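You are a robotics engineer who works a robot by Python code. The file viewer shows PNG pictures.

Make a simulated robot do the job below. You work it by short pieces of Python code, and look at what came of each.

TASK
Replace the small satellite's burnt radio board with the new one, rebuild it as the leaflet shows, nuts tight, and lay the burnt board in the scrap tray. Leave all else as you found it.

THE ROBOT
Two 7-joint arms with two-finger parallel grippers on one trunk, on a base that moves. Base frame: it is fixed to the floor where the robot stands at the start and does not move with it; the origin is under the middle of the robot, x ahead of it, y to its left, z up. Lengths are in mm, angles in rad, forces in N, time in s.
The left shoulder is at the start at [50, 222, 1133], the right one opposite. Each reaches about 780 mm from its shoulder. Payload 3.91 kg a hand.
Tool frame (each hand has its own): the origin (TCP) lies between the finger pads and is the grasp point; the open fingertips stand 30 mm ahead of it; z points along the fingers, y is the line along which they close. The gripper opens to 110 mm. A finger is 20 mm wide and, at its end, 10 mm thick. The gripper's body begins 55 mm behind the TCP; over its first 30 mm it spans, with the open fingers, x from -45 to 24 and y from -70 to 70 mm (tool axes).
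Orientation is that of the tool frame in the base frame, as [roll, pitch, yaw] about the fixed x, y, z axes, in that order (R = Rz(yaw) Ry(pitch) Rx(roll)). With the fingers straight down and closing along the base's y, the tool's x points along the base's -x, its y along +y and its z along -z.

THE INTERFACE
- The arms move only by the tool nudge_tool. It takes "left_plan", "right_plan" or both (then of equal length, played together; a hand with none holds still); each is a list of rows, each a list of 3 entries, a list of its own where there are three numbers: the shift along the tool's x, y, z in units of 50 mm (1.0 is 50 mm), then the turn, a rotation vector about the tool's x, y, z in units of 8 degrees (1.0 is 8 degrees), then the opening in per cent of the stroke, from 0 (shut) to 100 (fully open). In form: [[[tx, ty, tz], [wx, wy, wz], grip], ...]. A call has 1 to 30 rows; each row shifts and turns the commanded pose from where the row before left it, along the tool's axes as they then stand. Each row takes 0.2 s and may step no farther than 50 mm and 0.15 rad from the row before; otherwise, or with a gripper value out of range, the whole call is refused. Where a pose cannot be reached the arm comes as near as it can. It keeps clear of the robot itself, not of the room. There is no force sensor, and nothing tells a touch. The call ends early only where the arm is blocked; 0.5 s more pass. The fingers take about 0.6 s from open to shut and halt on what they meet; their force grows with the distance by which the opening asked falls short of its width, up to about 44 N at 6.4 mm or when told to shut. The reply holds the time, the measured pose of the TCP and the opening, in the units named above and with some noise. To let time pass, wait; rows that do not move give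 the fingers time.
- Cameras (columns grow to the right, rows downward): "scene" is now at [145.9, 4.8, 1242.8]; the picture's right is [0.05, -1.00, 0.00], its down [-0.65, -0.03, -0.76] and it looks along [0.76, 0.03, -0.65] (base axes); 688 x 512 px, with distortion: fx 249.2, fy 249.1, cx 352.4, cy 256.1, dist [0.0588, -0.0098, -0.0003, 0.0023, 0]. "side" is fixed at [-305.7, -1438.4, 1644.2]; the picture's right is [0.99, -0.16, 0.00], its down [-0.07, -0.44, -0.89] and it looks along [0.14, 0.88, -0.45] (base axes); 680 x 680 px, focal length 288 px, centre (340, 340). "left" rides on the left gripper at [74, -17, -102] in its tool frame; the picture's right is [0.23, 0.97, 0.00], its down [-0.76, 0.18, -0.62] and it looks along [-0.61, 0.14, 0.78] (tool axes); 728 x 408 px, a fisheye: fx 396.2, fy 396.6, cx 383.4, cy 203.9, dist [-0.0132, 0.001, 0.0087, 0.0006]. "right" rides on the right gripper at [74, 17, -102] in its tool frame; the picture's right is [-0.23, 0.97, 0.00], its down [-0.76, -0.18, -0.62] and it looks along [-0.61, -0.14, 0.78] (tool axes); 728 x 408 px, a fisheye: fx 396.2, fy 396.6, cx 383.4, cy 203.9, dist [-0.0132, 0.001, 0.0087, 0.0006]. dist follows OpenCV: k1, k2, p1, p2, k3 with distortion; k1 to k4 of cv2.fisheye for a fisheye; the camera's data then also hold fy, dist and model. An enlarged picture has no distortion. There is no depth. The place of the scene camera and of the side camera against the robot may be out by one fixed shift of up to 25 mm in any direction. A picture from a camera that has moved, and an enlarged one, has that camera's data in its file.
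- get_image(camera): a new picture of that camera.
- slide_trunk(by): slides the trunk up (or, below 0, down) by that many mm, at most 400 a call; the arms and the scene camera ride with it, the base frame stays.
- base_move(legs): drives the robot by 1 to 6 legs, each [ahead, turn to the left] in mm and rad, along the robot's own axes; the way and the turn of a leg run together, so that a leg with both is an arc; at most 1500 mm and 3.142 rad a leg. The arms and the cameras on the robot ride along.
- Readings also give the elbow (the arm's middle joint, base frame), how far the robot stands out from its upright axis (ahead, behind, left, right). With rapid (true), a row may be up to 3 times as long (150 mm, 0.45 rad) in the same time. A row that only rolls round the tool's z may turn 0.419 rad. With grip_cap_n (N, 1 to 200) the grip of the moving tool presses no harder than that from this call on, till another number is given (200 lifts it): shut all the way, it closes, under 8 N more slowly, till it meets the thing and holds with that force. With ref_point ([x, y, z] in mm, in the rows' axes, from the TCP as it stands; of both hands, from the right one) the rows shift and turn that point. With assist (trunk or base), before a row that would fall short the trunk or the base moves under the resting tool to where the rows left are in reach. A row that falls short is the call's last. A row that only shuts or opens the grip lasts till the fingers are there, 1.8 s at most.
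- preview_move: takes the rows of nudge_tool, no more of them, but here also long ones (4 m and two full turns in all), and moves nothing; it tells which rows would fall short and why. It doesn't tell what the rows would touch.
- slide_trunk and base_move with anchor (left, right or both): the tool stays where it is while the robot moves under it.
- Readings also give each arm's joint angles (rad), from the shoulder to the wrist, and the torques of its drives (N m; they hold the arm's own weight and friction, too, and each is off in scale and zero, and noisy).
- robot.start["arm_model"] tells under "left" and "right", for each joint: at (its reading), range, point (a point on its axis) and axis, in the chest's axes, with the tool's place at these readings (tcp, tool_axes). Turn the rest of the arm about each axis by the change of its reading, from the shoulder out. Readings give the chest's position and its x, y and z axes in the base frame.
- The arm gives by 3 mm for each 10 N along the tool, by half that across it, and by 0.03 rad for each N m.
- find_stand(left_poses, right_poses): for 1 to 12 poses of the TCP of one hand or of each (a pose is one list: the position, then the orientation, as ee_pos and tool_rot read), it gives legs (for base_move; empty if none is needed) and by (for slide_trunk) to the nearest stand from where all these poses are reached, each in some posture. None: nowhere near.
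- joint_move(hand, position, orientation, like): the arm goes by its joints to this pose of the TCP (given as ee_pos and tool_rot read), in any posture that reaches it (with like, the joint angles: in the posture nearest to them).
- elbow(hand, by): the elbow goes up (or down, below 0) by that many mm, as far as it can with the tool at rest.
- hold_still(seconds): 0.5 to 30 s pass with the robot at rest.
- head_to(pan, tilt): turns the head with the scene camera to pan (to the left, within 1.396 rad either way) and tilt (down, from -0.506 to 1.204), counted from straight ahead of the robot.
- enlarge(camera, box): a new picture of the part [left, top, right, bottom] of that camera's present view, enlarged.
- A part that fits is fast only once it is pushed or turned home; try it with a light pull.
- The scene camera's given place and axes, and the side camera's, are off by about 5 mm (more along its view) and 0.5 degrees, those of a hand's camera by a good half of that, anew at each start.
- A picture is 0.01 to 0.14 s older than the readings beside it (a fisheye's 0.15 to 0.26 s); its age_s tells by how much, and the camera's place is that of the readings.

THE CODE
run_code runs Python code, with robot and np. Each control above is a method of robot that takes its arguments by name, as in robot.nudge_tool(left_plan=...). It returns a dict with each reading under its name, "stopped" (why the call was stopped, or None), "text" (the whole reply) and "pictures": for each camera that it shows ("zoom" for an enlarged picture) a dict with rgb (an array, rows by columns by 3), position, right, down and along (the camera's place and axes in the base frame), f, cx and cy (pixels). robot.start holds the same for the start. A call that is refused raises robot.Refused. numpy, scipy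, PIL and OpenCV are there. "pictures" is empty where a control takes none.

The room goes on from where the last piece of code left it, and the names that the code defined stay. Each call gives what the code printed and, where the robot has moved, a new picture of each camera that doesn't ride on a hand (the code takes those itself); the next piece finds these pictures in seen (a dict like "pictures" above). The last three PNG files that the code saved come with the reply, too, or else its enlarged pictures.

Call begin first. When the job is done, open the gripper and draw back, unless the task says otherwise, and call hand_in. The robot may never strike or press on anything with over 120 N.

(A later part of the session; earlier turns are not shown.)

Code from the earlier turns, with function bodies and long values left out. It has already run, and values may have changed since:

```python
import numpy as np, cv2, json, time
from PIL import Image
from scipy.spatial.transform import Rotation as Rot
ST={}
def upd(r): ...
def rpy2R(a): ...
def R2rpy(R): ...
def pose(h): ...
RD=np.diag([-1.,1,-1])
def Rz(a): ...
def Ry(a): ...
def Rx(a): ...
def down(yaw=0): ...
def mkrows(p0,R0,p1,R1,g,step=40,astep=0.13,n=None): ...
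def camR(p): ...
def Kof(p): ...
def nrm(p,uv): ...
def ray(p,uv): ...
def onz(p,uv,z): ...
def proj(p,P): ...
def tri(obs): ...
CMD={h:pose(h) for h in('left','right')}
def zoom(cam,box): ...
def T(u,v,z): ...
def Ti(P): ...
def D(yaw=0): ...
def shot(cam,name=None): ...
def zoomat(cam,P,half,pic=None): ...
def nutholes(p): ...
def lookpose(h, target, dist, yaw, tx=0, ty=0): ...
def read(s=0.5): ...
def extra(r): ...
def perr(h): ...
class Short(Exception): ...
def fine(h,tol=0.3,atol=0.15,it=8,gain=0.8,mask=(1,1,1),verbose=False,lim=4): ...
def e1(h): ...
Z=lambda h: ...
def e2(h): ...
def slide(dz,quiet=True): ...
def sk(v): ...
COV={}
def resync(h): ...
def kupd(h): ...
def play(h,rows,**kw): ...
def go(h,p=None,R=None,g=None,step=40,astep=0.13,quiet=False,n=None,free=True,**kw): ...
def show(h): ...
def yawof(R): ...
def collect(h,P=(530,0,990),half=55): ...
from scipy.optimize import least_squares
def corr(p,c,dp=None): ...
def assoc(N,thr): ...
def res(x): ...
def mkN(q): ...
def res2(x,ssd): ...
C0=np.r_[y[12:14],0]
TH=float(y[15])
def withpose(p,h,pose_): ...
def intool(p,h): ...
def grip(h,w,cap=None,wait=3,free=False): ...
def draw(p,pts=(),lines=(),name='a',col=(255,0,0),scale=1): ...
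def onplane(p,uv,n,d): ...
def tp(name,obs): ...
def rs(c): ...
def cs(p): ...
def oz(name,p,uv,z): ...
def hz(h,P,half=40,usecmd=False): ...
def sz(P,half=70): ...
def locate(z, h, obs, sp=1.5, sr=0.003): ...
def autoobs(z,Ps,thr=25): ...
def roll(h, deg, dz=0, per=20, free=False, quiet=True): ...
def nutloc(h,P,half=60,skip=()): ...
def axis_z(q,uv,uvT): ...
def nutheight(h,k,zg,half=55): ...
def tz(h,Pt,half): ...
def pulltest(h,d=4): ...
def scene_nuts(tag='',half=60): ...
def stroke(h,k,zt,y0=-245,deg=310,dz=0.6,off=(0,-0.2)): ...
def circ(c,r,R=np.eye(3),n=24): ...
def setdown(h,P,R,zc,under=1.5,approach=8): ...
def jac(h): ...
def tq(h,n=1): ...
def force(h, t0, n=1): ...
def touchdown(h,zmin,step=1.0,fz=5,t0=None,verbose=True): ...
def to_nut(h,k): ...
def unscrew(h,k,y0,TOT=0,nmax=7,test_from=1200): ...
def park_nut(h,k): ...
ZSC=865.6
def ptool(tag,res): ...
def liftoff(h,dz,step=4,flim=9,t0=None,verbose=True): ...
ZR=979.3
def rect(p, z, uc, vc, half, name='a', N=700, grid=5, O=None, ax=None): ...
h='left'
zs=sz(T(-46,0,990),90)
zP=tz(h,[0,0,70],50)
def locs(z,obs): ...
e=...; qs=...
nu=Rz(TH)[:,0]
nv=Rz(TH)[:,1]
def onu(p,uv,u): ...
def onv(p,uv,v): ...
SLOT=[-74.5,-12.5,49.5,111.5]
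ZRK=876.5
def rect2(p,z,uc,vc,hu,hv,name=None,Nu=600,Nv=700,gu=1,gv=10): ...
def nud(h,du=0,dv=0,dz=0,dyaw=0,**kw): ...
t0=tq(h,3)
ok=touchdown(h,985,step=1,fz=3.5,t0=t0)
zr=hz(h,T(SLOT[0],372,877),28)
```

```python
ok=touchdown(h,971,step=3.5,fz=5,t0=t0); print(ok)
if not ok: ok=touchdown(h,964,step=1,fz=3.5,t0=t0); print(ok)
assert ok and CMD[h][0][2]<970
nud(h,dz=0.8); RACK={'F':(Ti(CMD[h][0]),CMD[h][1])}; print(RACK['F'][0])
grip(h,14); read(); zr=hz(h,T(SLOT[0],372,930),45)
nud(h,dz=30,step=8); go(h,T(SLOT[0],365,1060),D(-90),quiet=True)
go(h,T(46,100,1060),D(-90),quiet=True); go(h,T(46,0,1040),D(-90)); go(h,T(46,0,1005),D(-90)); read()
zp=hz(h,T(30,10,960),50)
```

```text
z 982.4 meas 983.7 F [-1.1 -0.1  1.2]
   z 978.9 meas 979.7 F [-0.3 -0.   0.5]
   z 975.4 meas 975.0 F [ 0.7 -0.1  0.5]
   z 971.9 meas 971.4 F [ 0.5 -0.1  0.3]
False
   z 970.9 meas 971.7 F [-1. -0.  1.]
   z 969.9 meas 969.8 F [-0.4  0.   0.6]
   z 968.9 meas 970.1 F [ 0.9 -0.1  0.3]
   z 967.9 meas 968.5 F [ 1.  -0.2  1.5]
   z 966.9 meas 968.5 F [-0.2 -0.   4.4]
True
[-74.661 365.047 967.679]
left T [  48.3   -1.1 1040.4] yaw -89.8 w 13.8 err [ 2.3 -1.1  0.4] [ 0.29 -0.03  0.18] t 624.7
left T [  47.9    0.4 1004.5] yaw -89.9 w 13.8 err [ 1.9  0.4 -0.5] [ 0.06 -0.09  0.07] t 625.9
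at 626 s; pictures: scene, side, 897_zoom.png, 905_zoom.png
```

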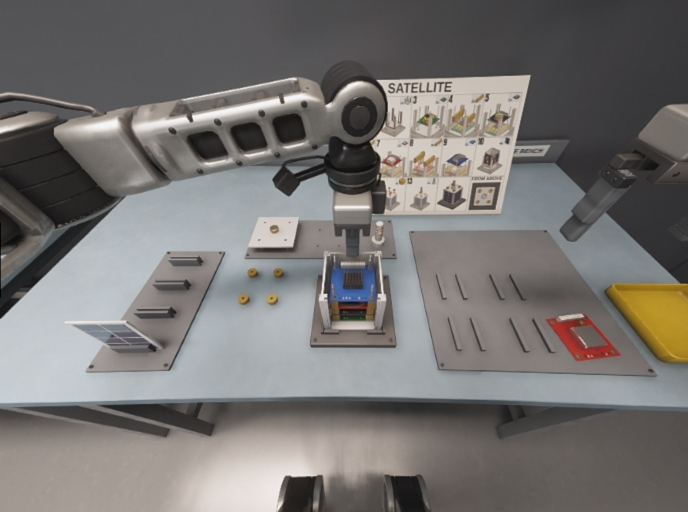

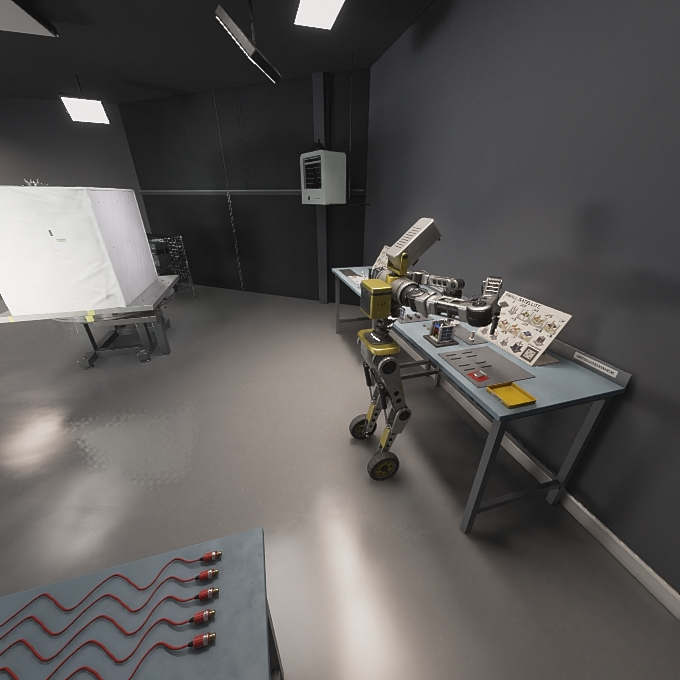

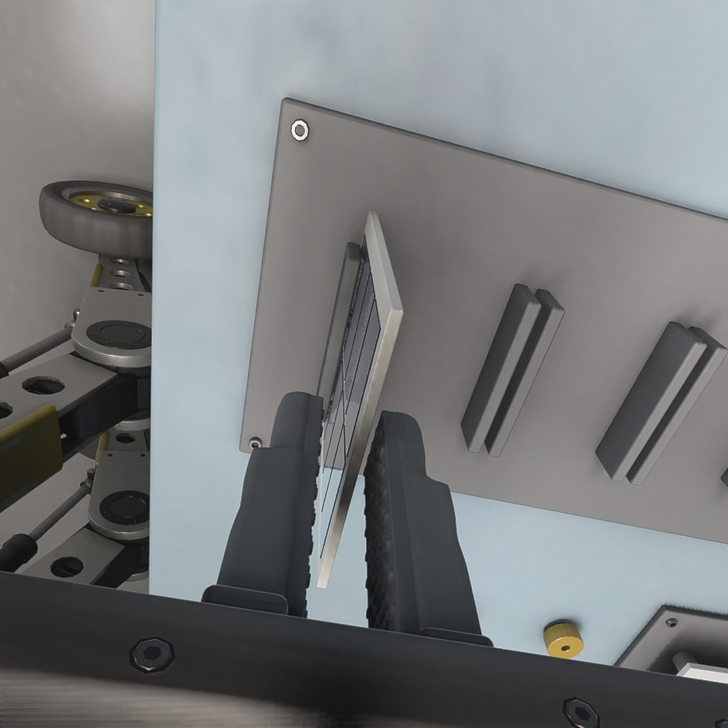

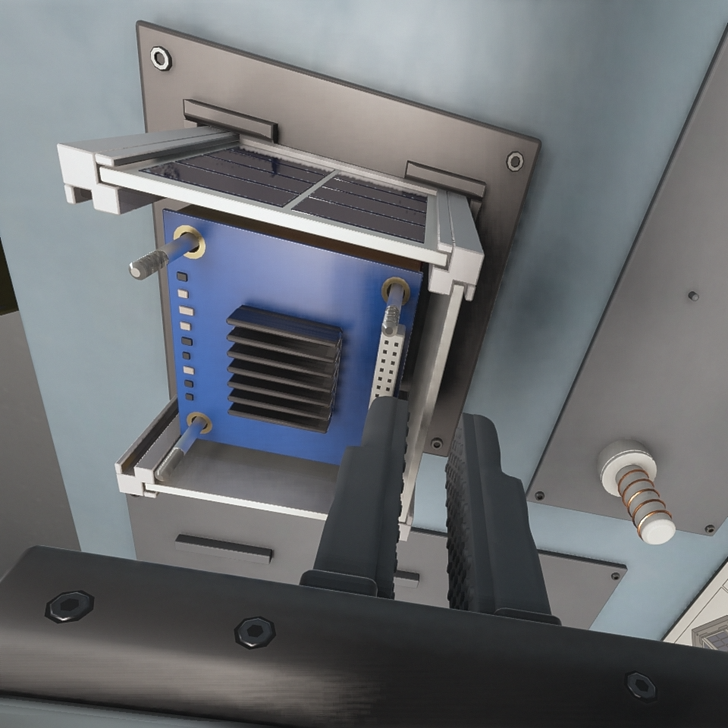

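```python
q,pt,Rt=ptool('p',locate(zp,h,[((161,58),T(-66,66,ZSC)),((515,160),T(66,66,ZSC)),((135,271),T(-30,30,ZR)),((390,331),T(30,30,ZR)),((437,443),T(66,-66,ZSC))]))
PB={}
def take_panel(key,u,v,yaw,zt):
    go(h,T(u,v,zt),D(yaw),step=6); t0=tq(h,2)
    w=grip(h,0,cap=30,wait=4); print('w',w,force(h,t0,2).round(1)); assert 0.8<w<3.5
    ok=liftoff(h,8,step=4,t0=t0)
    if ok: ok=liftoff(h,104,step=26,t0=t0)
    assert ok
    PB[key]=zt-869.9
    nud(h,dz=20,free=True)
def over_slot(key,i):
    z=CMD[h][0][2]; go(h,T(SLOT[i],365,z),D(-90),step=25,quiet=True)
    go(h,T(SLOT[i],365,ZRK+PB[key]+20),D(-90),step=20,quiet=True); go(h,T(SLOT[i],365,ZRK+PB[key]+8),D(-90),step=4,quiet=True); go(h,T(SLOT[i]-.2,365,ZRK+PB[key]+2.5),D(-90),step=2); read()
    zr=hz(h,T(SLOT[i],372,877),28); _=rect2(zr,877.5,SLOT[i],370,7,45,'a',Nu=420)
take_panel('B',45.5,0,-90,985.7); over_slot('B',1)
```

```text
p vis [  46.7     0.05 1004.87] cmd [  46.31    0.08 1004.92] rot [ 0.3  -0.26  0.09] res 0.8
left T [ 45.8   0.7 986.7] yaw -89.9 w 13.8 err [0.3 0.7 1. ] [ 0.06 -0.09  0.07] t 627.6
w 2.1 [0.1 0.  0.1]
   z 989.8 err [ 1.4  1.  -0.6] F [ 0.5 -0.1 -1.2]
   z 993.8 err [ 0.9 -0.6 -0.3] F [ 0.4 -0.1 -1. ]
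   z 1019.8 err [ 0.7  0.6 -0.5] F [ 0.2  0.1 -1. ]
   z 1045.8 err [0.5 0.1 1.1] F [ 0.  -0.5 -1. ]
   z 1071.8 err [0.6 0.7 3. ] F [-0.1 -0.5 -0.7]
   z 1097.8 err [ 0.5 -0.7  1.5] F [-0.3 -1.  -1.2]
left T [-11.9 364.7 996. ] yaw -89.9 w 2.1 err [ 0.8 -0.3  1.2] [ 0.06 -0.09  0.07] t 649.2
at 650 s; pictures: scene, side, a.png
```

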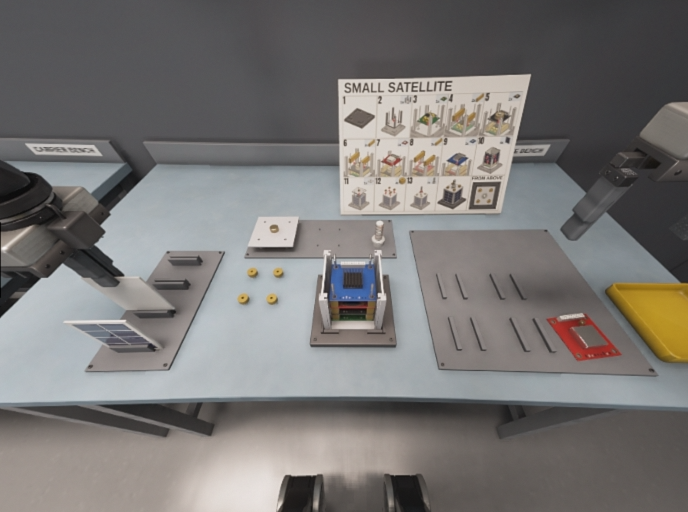

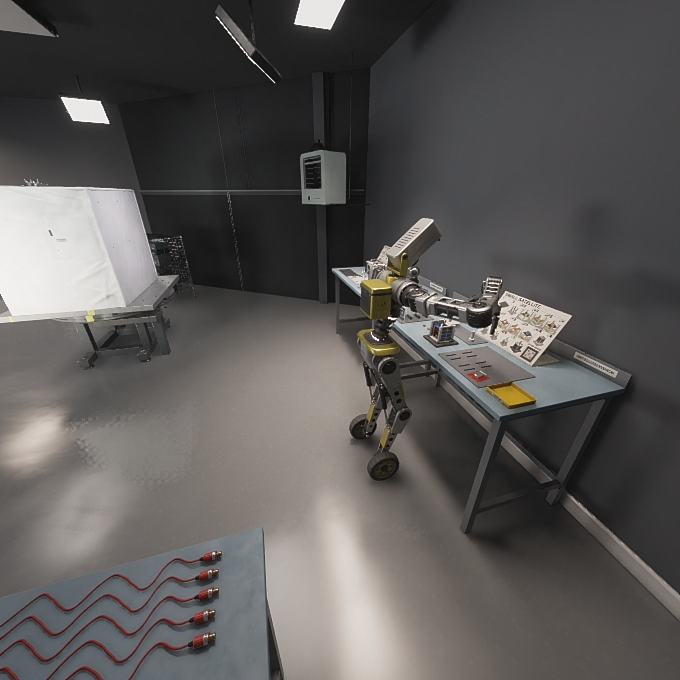

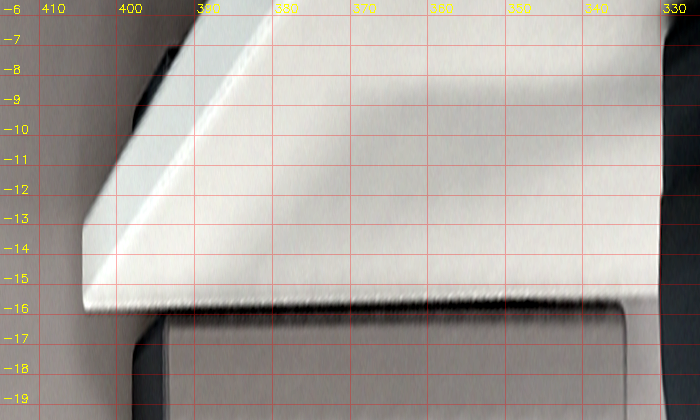

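```python
def into_slot(key):
    t0=tq(h,3); zb=854+PB[key]
    blocked=touchdown(h,ZRK+PB[key]-4.5,step=1,fz=3.5,t0=t0)
    if blocked: print('blocked at the mouth'); return False
    ok=touchdown(h,zb+3,step=3.5,fz=5,t0=t0,verbose=False)
    if not ok: ok=touchdown(h,zb-4,step=1,fz=3.5,t0=t0)
    if not(ok and CMD[h][0][2]<zb+2): print('not down'); return False
    nud(h,dz=0.8); RACK[key]=(Ti(CMD[h][0]),CMD[h][1]); print(RACK[key][0])
    grip(h,14); nud(h,dz=30,step=8); nud(h,dz=1060-CMD[h][0][2],free=True); return True
nud(h,du=0.3)
if into_slot('B'):
    go(h,T(0,120,1060),D(0),quiet=True); go(h,T(0,46,1040),D(0)); go(h,T(0,46,1005),D(0)); read()
    zp=hz(h,T(-10,30,960),50)
```

```text
z 994.0 meas 995.4 F [-0.8  0.   1.3]
   z 993.0 meas 994.4 F [ 0.7  0.  -1.6]
   z 992.0 meas 994.0 F [-0.7  0.   0.9]
   z 991.0 meas 992.6 F [-0.6  0.1  1.1]
   z 990.0 meas 991.2 F [-0.8 -0.   1.5]
   z 989.0 meas 989.9 F [-0.4  0.1  0.7]
   z 988.0 meas 989.9 F [0.  0.1 0. ]
   z 973.0 meas 974.1 F [-0.   0.1  0.7]
   z 972.0 meas 974.1 F [ 0.3 -0.  -0.5]
   z 971.0 meas 972.9 F [ 0.  -0.5  1.1]
   z 970.0 meas 972.9 F [-1.1  0.1  4.2]
[-12.287 364.966 970.763]
left T [   0.2   46.  1040.8] yaw 0.1 w 14.1 err [ 0.2 -0.   0.8] [0.32 0.06 0.15] t 665.5
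left T [  -0.2   45.8 1006.8] yaw 0.1 w 14.1 err [-0.2 -0.2  1.8] [0.09 0.06 0.15] t 666.1
at 667 s; pictures: scene, side, 953_zoom.png
```

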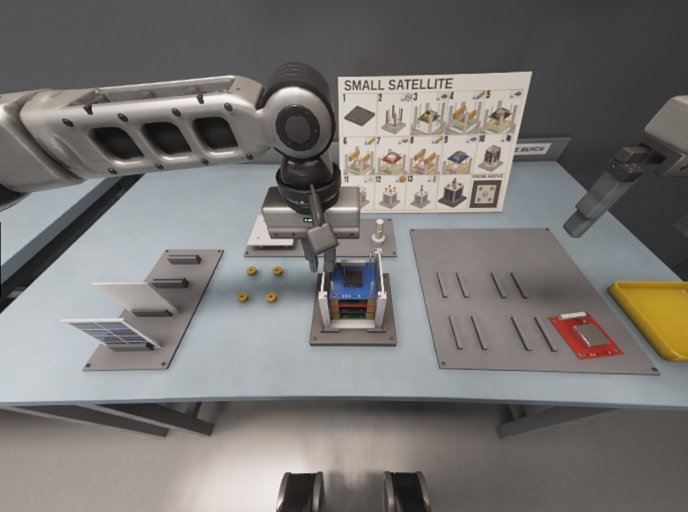

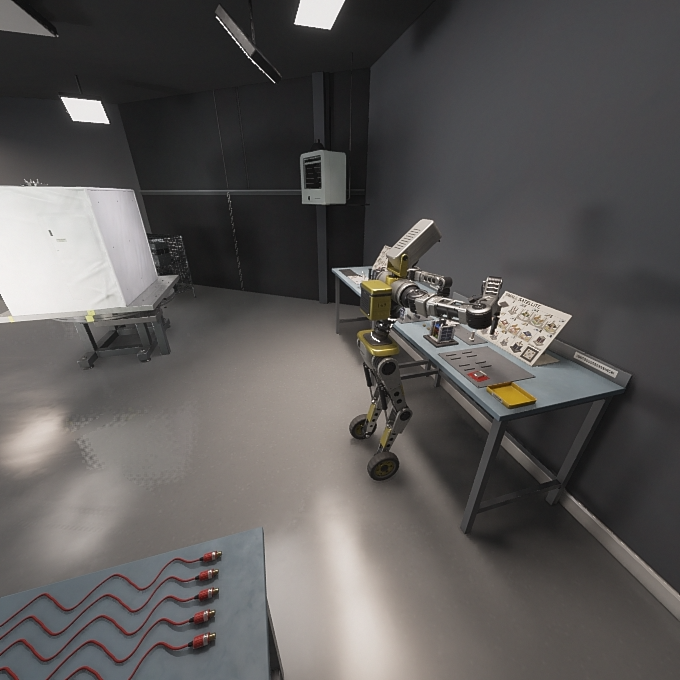

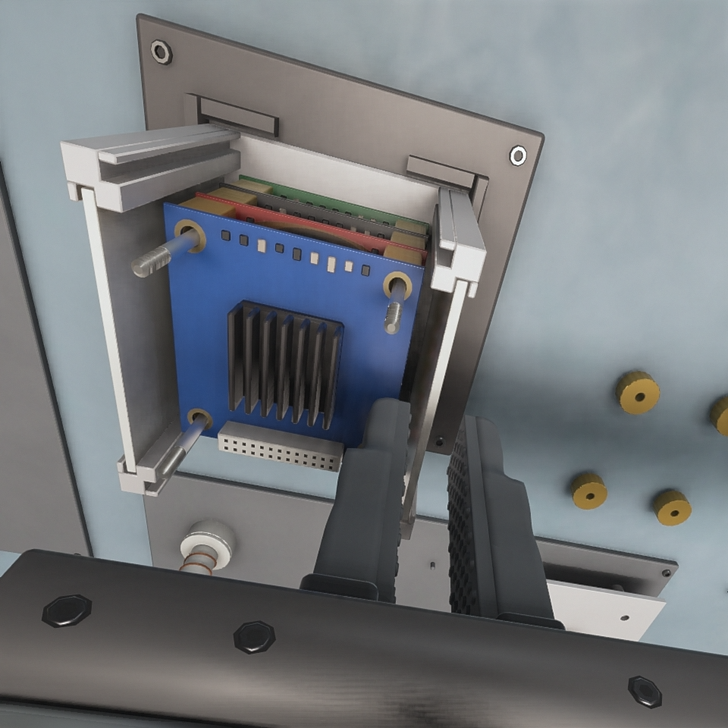

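```python
q,pt,Rt=ptool('p',locate(zp,h,[((161,52),T(-66,-66,ZSC)),((518,155),T(-66,66,ZSC)),((138,268),T(-30,-30,ZR)),((391,327),T(-30,30,ZR)),((440,441),T(66,66,ZSC))]))
take_panel('L',0,45.8,0,982); over_slot('L',2)
```

```text
p vis [   0.24   46.62 1007.3 ] cmd [  -0.02   45.96 1005.26] rot [ 0.3  -0.05 -0.01] res 0.4
left T [  0.1  45.7 984. ] yaw 0.0 w 14.1 err [ 0.1 -0.1  2. ] [0.32 0.06 0.03] t 668.2
w 2.0 [ 0.1 -0.  -0.3]
   z 986.3 err [-0.3 -0.7  0.2] F [ 0.2 -2.3 -1.9]
   z 990.3 err [-0.5  0.9  0. ] F [ 0.4 -0.7 -2. ]
   z 1016.3 err [-0.5 -0.3  1.1] F [ 0.2 -0.3 -1.3]
   z 1042.3 err [ 0.  -0.7  0.2] F [ 0.8 -0.3 -1.9]
   z 1068.3 err [-0.9 -2.4  1.6] F [ 0.1  0.2 -1.1]
   z 1094.3 err [-1.4  0.6  2.3] F [-0.9  0.4  0.1]
left T [ 50.  365.4 992. ] yaw -90.0 w 2.0 err [0.7 0.4 0.9] [-0.06 -0.03 -0.05] t 689.4
at 690 s; pictures: scene, side, a.png
```

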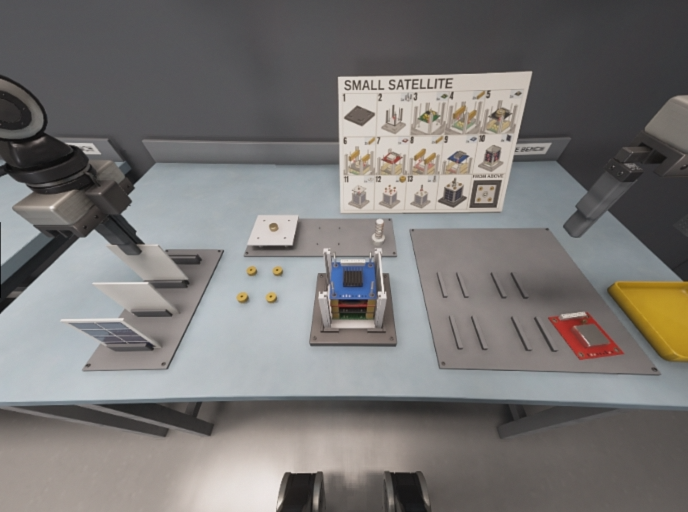

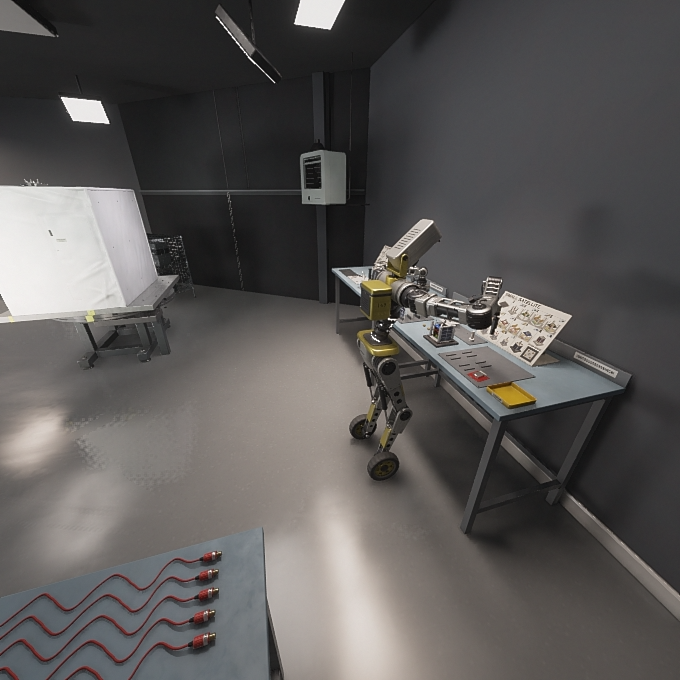

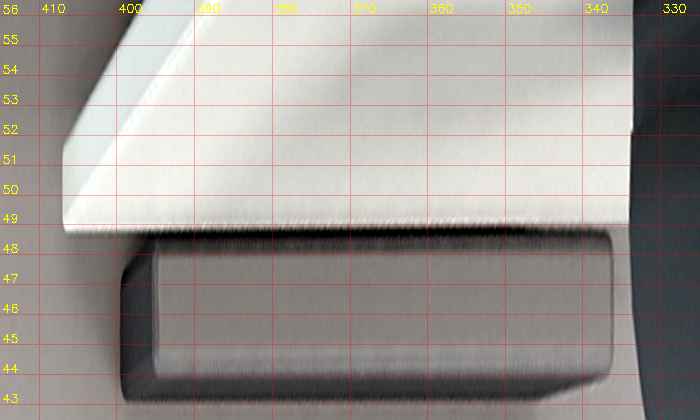

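```python
nud(h,du=0.2)
if into_slot('L'):
    go(h,T(0,120,1060),D(0),quiet=True); go(h,T(0,-46,1050),D(0)); go(h,T(0,-46,1005),D(0)); read()
    zp=hz(h,T(-10,-30,960),50)
    take_panel('R',0,-46.2,0,982); over_slot('R',3); Image.fromarray(zp['rgb']).save('b.png')
```

```text
z 990.2 meas 992.1 F [-0.6  0.1  0.9]
   z 989.2 meas 989.7 F [-0.7  0.   1.1]
   z 988.2 meas 989.6 F [-0.7  0.   0.8]
   z 987.2 meas 987.5 F [-0.3 -0.   0.4]
   z 986.2 meas 987.5 F [-0.6 -0.   1.1]
   z 985.2 meas 987.7 F [-0.4  0.2  0.9]
   z 984.2 meas 987.6 F [ 0.1  0.1 -0.2]
   z 969.2 meas 969.6 F [-0.3  0.   0.5]
   z 968.2 meas 969.5 F [-0.3 -0.   0.7]
   z 967.2 meas 971.2 F [-0.9 -0.5  4. ]
[ 49.593 365.05  968.016]
left T [  -1.7  -47.3 1051.3] yaw -0.0 w 14.0 err [-1.7 -1.3  1.3] [ 0.26 -0.06 -0.03] t 706.2
left T [   0.5  -47.  1006. ] yaw -0.1 w 14.0 err [ 0.5 -1.   1. ] [-0.09 -0.06 -0.14] t 707.1
left T [  0.8 -46.9 982.9] yaw -0.1 w 14.0 err [ 0.8 -0.7  0.9] [-0.09 -0.06 -0.14] t 708.6
w 1.9 [ 0.3 -0.1 -0. ]
   z 986.1 err [-0.6 -0.3  0.4] F [ 0.5 -0.6 -1.1]
   z 990.1 err [0.2 0.3 0.4] F [ 0.6 -0.5 -1.5]
   z 1016.1 err [ 1.3 -0.2  1.8] F [ 0.5 -0.5 -0.3]
   z 1042.1 err [-0.4 -0.6  0.5] F [ 0.4 -0.7 -1.2]
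   z 1068.1 err [1.  0.1 1.1] F [ 0.2 -0.4 -0.9]
   z 1094.1 err [-0.2 -0.1  1.9] F [-0.1 -0.6 -0.3]
left T [111.5 365.6 990.7] yaw -89.8 w 1.9 err [ 0.2  0.6 -0.4] [0.06 0.02 0.18] t 730.7
at 731 s; pictures: scene, side, a.png, b.png
```

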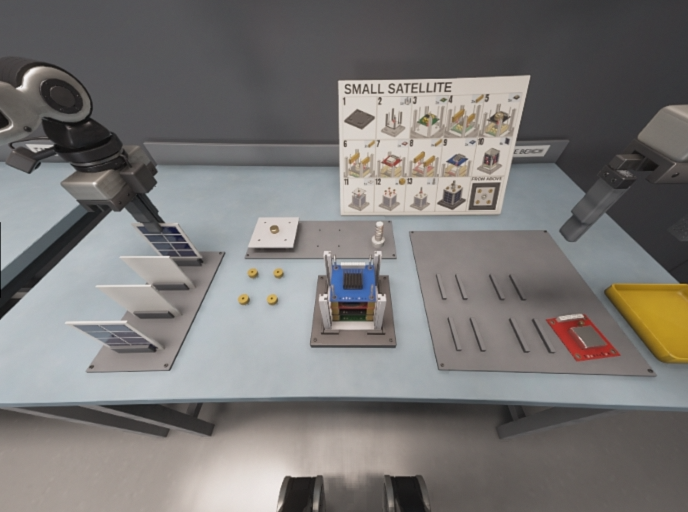

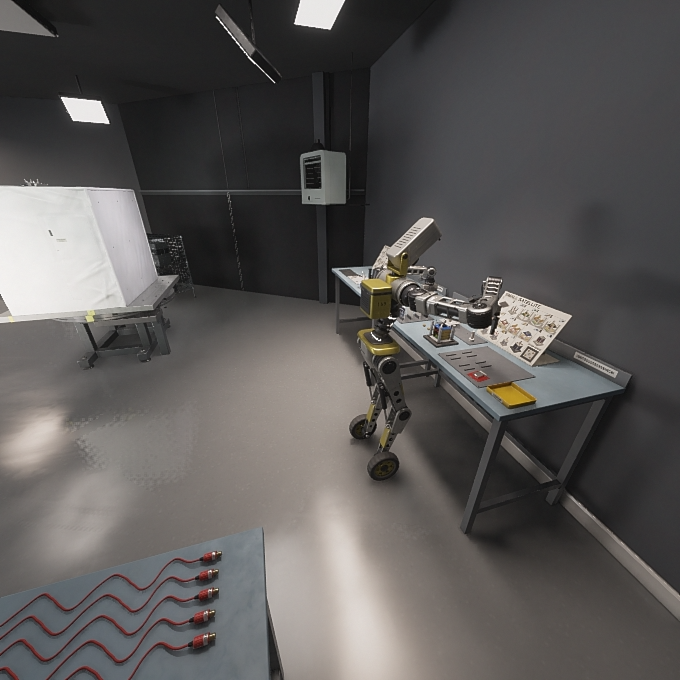

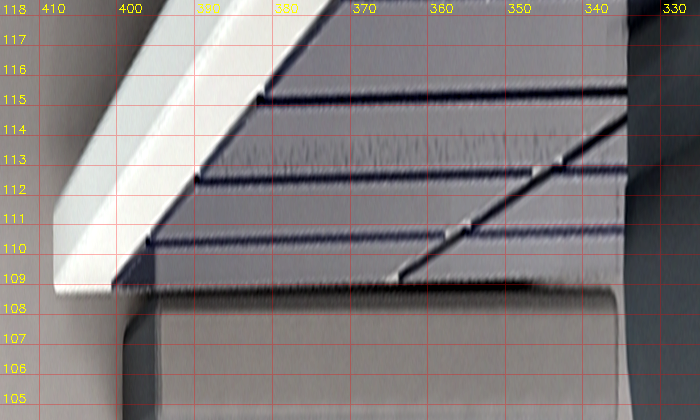

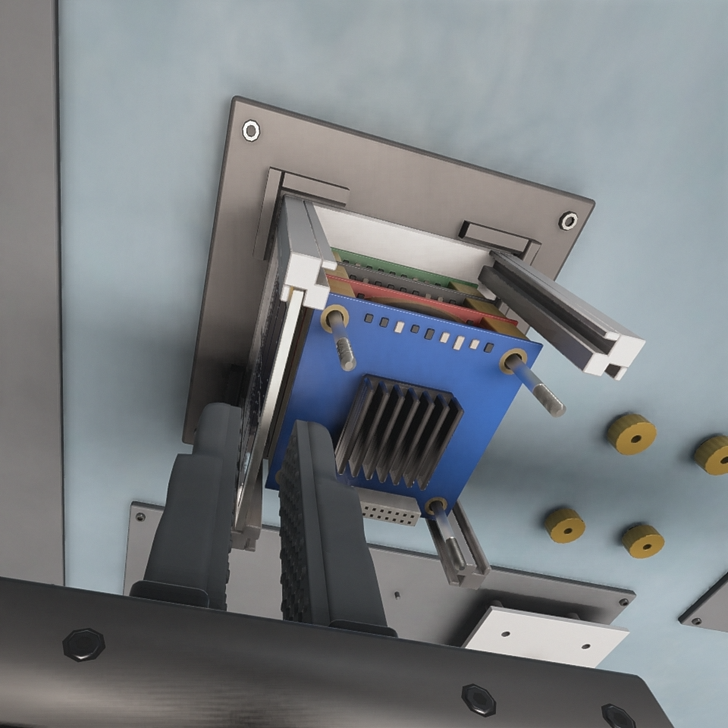

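```python
nud(h,du=0.3)
if into_slot('R'):
    go(h,T(-20,290,1110),D(0))
    REF_STACK=sz(T(0,0,925),75); Image.fromarray(REF_STACK['rgb']).save('ref_stack.png')
    REF_SIDE=zoomat('side',T(0,0,930),110)
    h='right'
    go(h,T(0,-100,1080),D(0),g=44/1.1,quiet=True); go(h,T(0,0,1050),D(0)); go(h,T(0,0,1015),D(0)); read()
    zb=hz(h,T(-10,0,945),50); Image.fromarray(zb['rgb']).save('a.png')
```

```text
z 990.0 meas 990.8 F [-0.  0. -0.]
   z 989.0 meas 990.5 F [-0.6 -0.   0.7]
   z 988.0 meas 989.9 F [-0.4  0.1  0.9]
   z 987.0 meas 989.1 F [-0.3 -0.1  0.3]
   z 986.0 meas 987.1 F [-0.1 -0.1  0.7]
   z 985.0 meas 987.0 F [ 0.2  0.  -0.2]
   z 970.0 meas 972.7 F [-0.2  0.   1.1]
   z 969.0 meas 970.3 F [-0.  -0.   0.6]
   z 968.0 meas 970.3 F [ 0.3  0.1 -0.2]
   z 967.0 meas 969.2 F [0.2 0.1 0.6]
   z 966.0 meas 969.2 F [-1.1  0.1  5.2]
[111.623 365.077 966.844]
left T [ -19.5  290.1 1111. ] yaw 0.2 w 13.9 err [0.5 0.1 1. ] [ 0.15 -0.29  0.2 ] t 745.8
right T [  -0.3   -2.1 1053.4] yaw 0.0 w 43.9 err [-0.3 -2.1  3.4] [0.15 0.06 0.03] t 749.2
right T [  -1.5    0.1 1018.1] yaw 0.0 w 43.9 err [-1.5  0.1  3.1] [0.15 0.06 0.03] t 749.9
at 750 s; pictures: scene, side, ref_stack.png, a.png
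```

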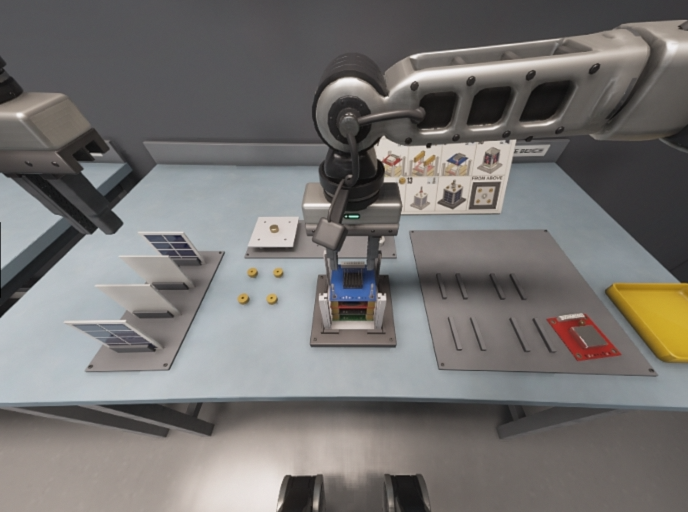

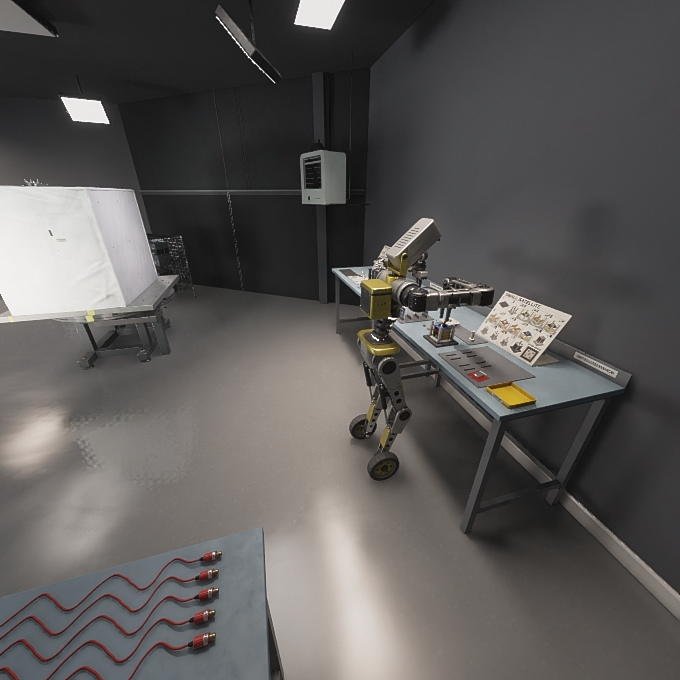

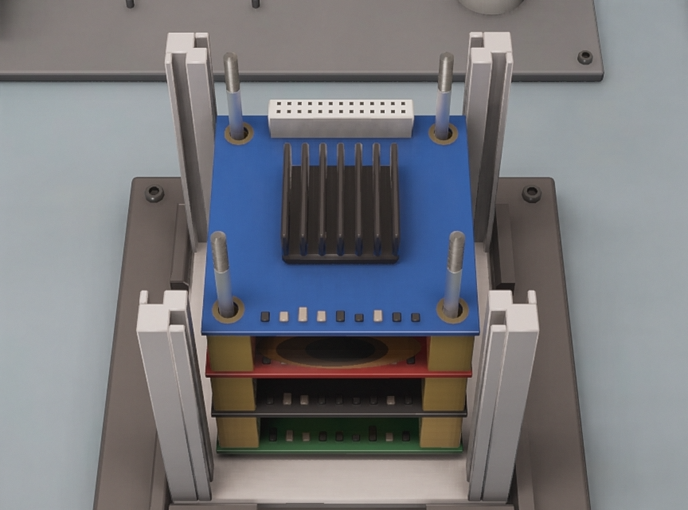

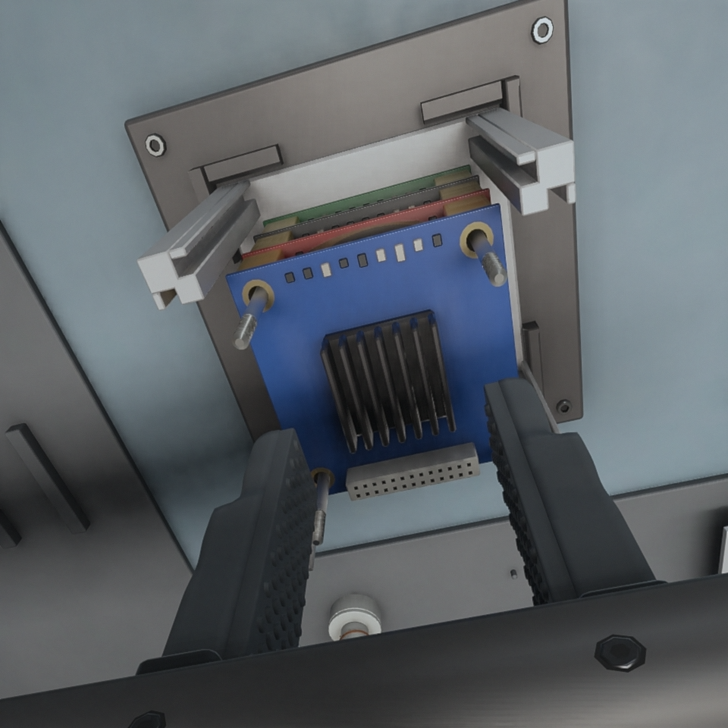

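```python
def visfix(h,pt,w=0.8):
    CMD[h]=(CMD[h][0]+w*(pt-CMD[h][0]),CMD[h][1])
def inflate(h,s=1.2): COV[h]=COV[h]+np.diag([s*s]*3+[0.001**2]*3)
_kupd=kupd
CHZ={'left':ST['chest position'][2],'right':ST['chest position'][2]}
def kupd(h):
    dz=abs(ST['chest position'][2]-CHZ[h]); CHZ[h]=ST['chest position'][2]
    COV[h]=COV[h]+np.diag([.1**2,.1**2,(.1 if dz<2.5 else .7)**2,1e-4**2,1e-4**2,1e-4**2]); _kupd(h)
q,pt,Rt=ptool('b',locate(zb,h,[((155,145),T(-66,-66,ZSC)),((542,30),T(-66,66,ZSC)),((241,344),T(-30,-30,ZR)),((499,280),T(-30,30,ZR)),((563,406),T(66,66,ZSC))]))
visfix(h,pt); inflate(h,0.5); inflate('left',1.0)
qs,e=locs(REF_STACK,[((154,192),T(66,66,ZSC)),((531,192),T(66,-66,ZSC)),((136.5,331),T(-50,50,966.3)),((539,331),T(-50,-50,966.3)),((218.5,235),T(-30,30,ZR)),((457.5,234),T(-30,-30,ZR))]); print(e); REFQ=qs
print('stack tops',[onu(qs,(340,y),-36)[2].round(1) for y in (331,374,412,451)],[onu(qs,uv,-36).round(1) for uv in [(210,340),(251,340),(211,370),(252,371),(427,340),(470,340)]])
go(h,T(0,0,990),D(0),step=8); go(h,T(0,0,977),D(0),step=4); t0=tq(h,2)
print(grip(h,0,cap=25,wait=6),force(h,t0,2).round(1))
zb0=hz(h,T(-10,0,945),50)
ok=liftoff(h,6,step=2,t0=t0)
if ok: ok=liftoff(h,40,step=5,t0=t0)
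zs=sz(T(0,0,950),75)
```

```text
b vis [  -1.41   -0.91 1018.58] cmd [  -0.22    0.03 1015.44] rot [ 0.42 -0.37  0.1 ] res 0.8
0.7022233835969587
stack tops [np.float64(942.9), np.float64(919.9), np.float64(897.8), np.float64(873.2)] [array([-36. ,  34.7, 938.2]), array([-36. ,  23.7, 938.2]), array([-36. ,  35.6, 922. ]), array([-36. ,  24.2, 921.5]), array([-36. , -23.7, 938.3]), array([-36. , -35.2, 938.3])]
right T [  2.2   1.1 985.5] yaw 0.0 w 43.9 err [ 2.2  1.1 -4.5] [0.15 0.06 0.03] t 751.5
right T [  0.1   0.  974.8] yaw 0.0 w 43.9 err [ 0.1  0.  -2.2] [0.15 0.06 0.03] t 752.4
31.1 [ 0.2  0.3 -0.5]
   z 978.4 err [ 0.5 -0.6 -0.8] F [ 0.2  0.4 -1. ]
   z 980.4 err [ 0.3 -0.3 -0.8] F [ 0.4  0.7 -1.4]
   z 982.4 err [ 1.4 -0.2 -1.2] F [ 0.1  0.3 -0.9]
   z 987.4 err [ 0.7 -0.6 -2.3] F [ 0.3  0.4 -1.3]
   z 992.4 err [ 1.4 -0.  -2.3] F [ 0.3  0.5 -1.8]
   z 997.4 err [ 0.9 -0.8 -1.5] F [ 0.1  0.3 -1.2]
   z 1002.4 err [ 0.6  0.5 -2.4] F [ 0.2  0.1 -1.1]
   z 1007.4 err [ 1.3  0.5 -1. ] F [ 0.2  0.1 -1.6]
   z 1012.4 err [ 1.5  0.4 -0.5] F [ 0.1  0.4 -1. ]
   z 1017.4 err [ 0.9  0.  -0.4] F [ 0.2  0.8 -1.9]
   z 1022.4 err [ 1.2  0.6 -0.1] F [-0.1  0.8 -1. ]
at 763 s; pictures: scene, side, 1060_zoom.png, 1073_zoom.png
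```

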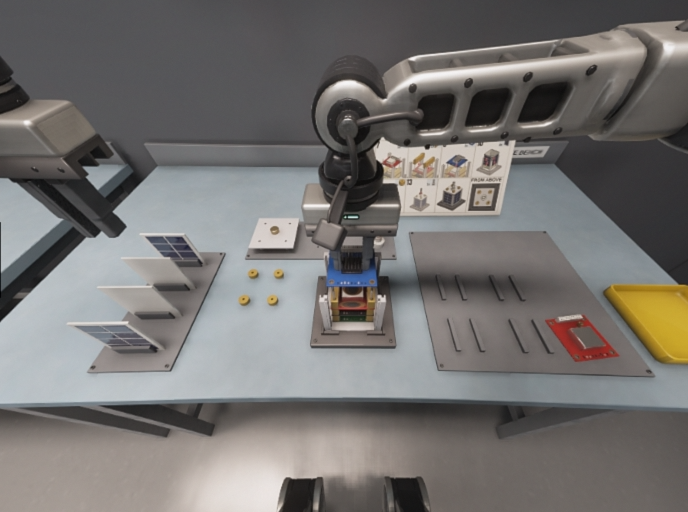

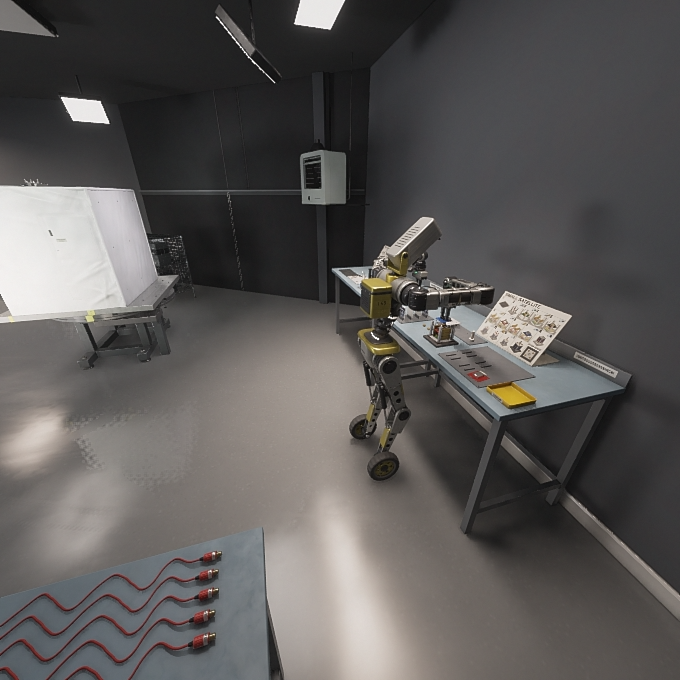

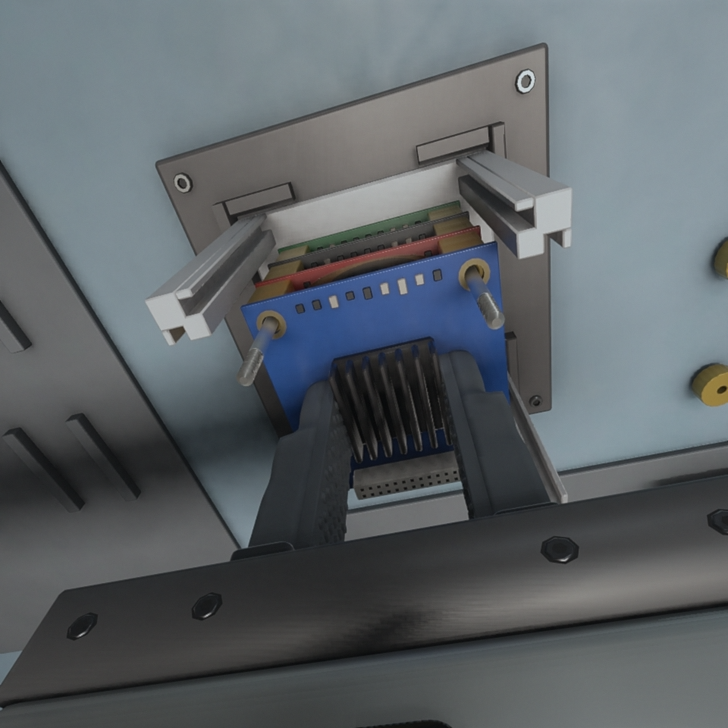

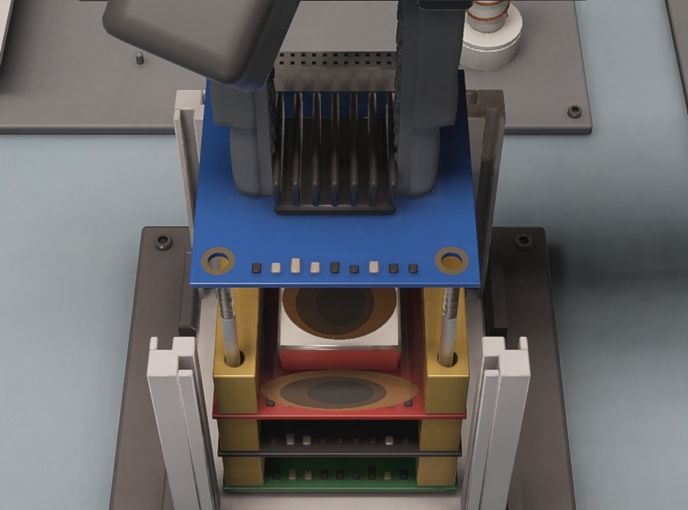

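```python
nud(h,dz=25,free=True,step=12); BLUEP=(-50,-200)
go(h,T(*BLUEP,1045),D(0),step=25); go(h,T(*BLUEP,920),D(0),step=25); go(h,T(*BLUEP,905),D(0),step=5)
ok=touchdown(h,886,step=1.5,fz=3.5); print(ok)
zs=sz(T(*BLUEP,865),60)
```

```text
right T [ -50.1 -200.9 1045.8] yaw 0.1 w 31.1 err [-0.1 -0.9  0.8] [0.09 0.11 0.09] t 766.2
right T [ -49.4 -200.   918.9] yaw 0.1 w 31.1 err [ 0.6 -0.  -1.1] [0.09 0.11 0.09] t 767.8
right T [ -50.2 -199.7  903.6] yaw 0.0 w 31.1 err [-0.2  0.3 -1.4] [0.15 0.17 0.03] t 768.7
   z 903.1 meas 902.8 F [-0.3 -0.2  1.8]
   z 901.6 meas 901.6 F [-0.2 -0.2  0.6]
   z 900.1 meas 900.1 F [-0.  -0.2  1.3]
   z 898.6 meas 898.7 F [ 0.  -0.3  1.2]
   z 897.1 meas 896.0 F [-0.1 -0.5  1.2]
   z 895.6 meas 895.3 F [ 0.1 -0.3  2.4]
   z 894.1 meas 895.3 F [-0.4 -0.8  5.6]
True
at 773 s; pictures: scene, side, 1088_zoom.png
```

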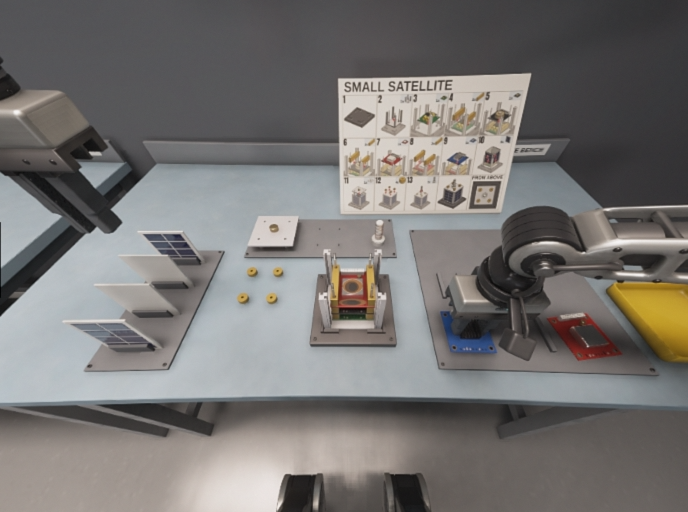

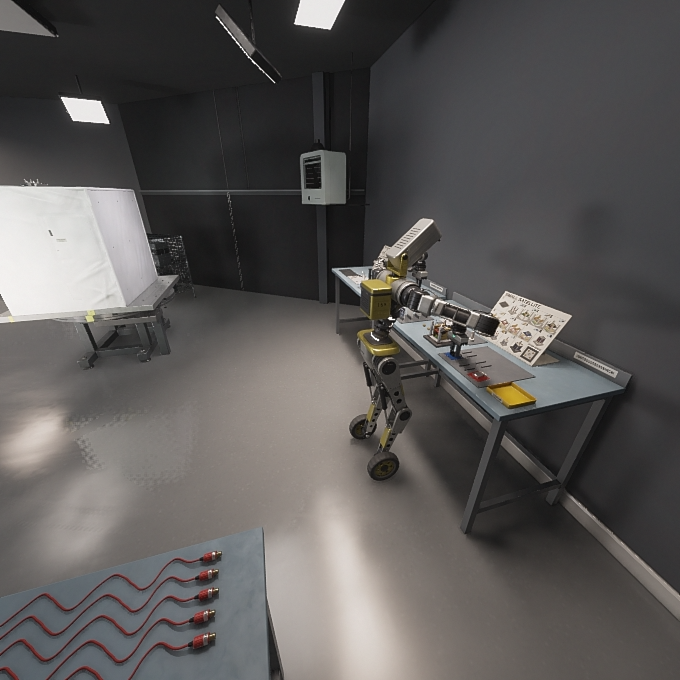

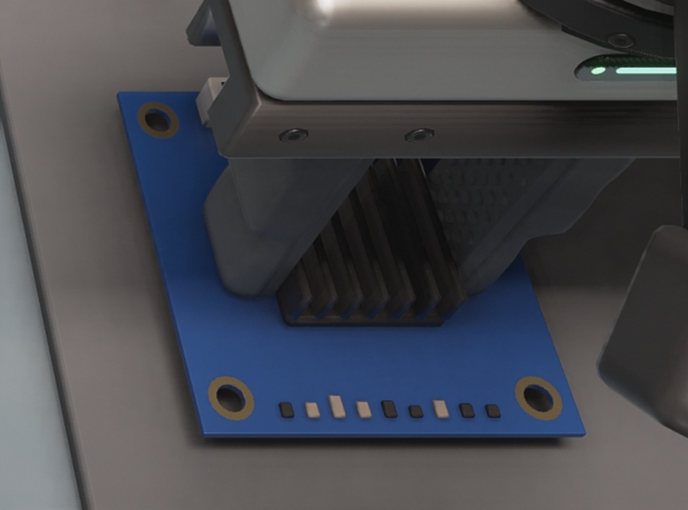

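```python
nud(h,dz=1); BLUEZ=CMD[h][0][2]; grip(h,44); nud(h,dz=25,step=8); go(h,T(*BLUEP,1050),D(0),step=30,quiet=True)
zs=sz(T(0,0,930),60); Image.fromarray(zs['rgb']).save('a.png')
go(h,T(0,0,1050),D(0),g=60/1.1); go(h,T(0,0,1025),D(0)); read(); b=hz(h,T(-5,0,935),45); Image.fromarray(b['rgb']).save('b.png')
go(h,T(45,0,1050),Rz(TH)@Ry(22)@RD); read(); a=hz(h,T(0,0,935),45); Image.fromarray(a['rgb']).save('c.png')
```

```text
right T [   0.5    0.4 1050.9] yaw 0.1 w 60.0 err [0.5 0.4 0.9] [-0.09  0.11  0.09] t 778.4
right T [  -1.2   -0.6 1023.5] yaw 0.1 w 60.0 err [-1.2 -0.6 -1.5] [0.03 0.11 0.09] t 779.0
right T [  45.1    0.1 1050.4] yaw -0.0 w 60.0 err [0.1 0.1 0.4] [-0.14  0.46  0.03] t 780.5
at 781 s; pictures: scene, side, a.png, b.png, c.png
```

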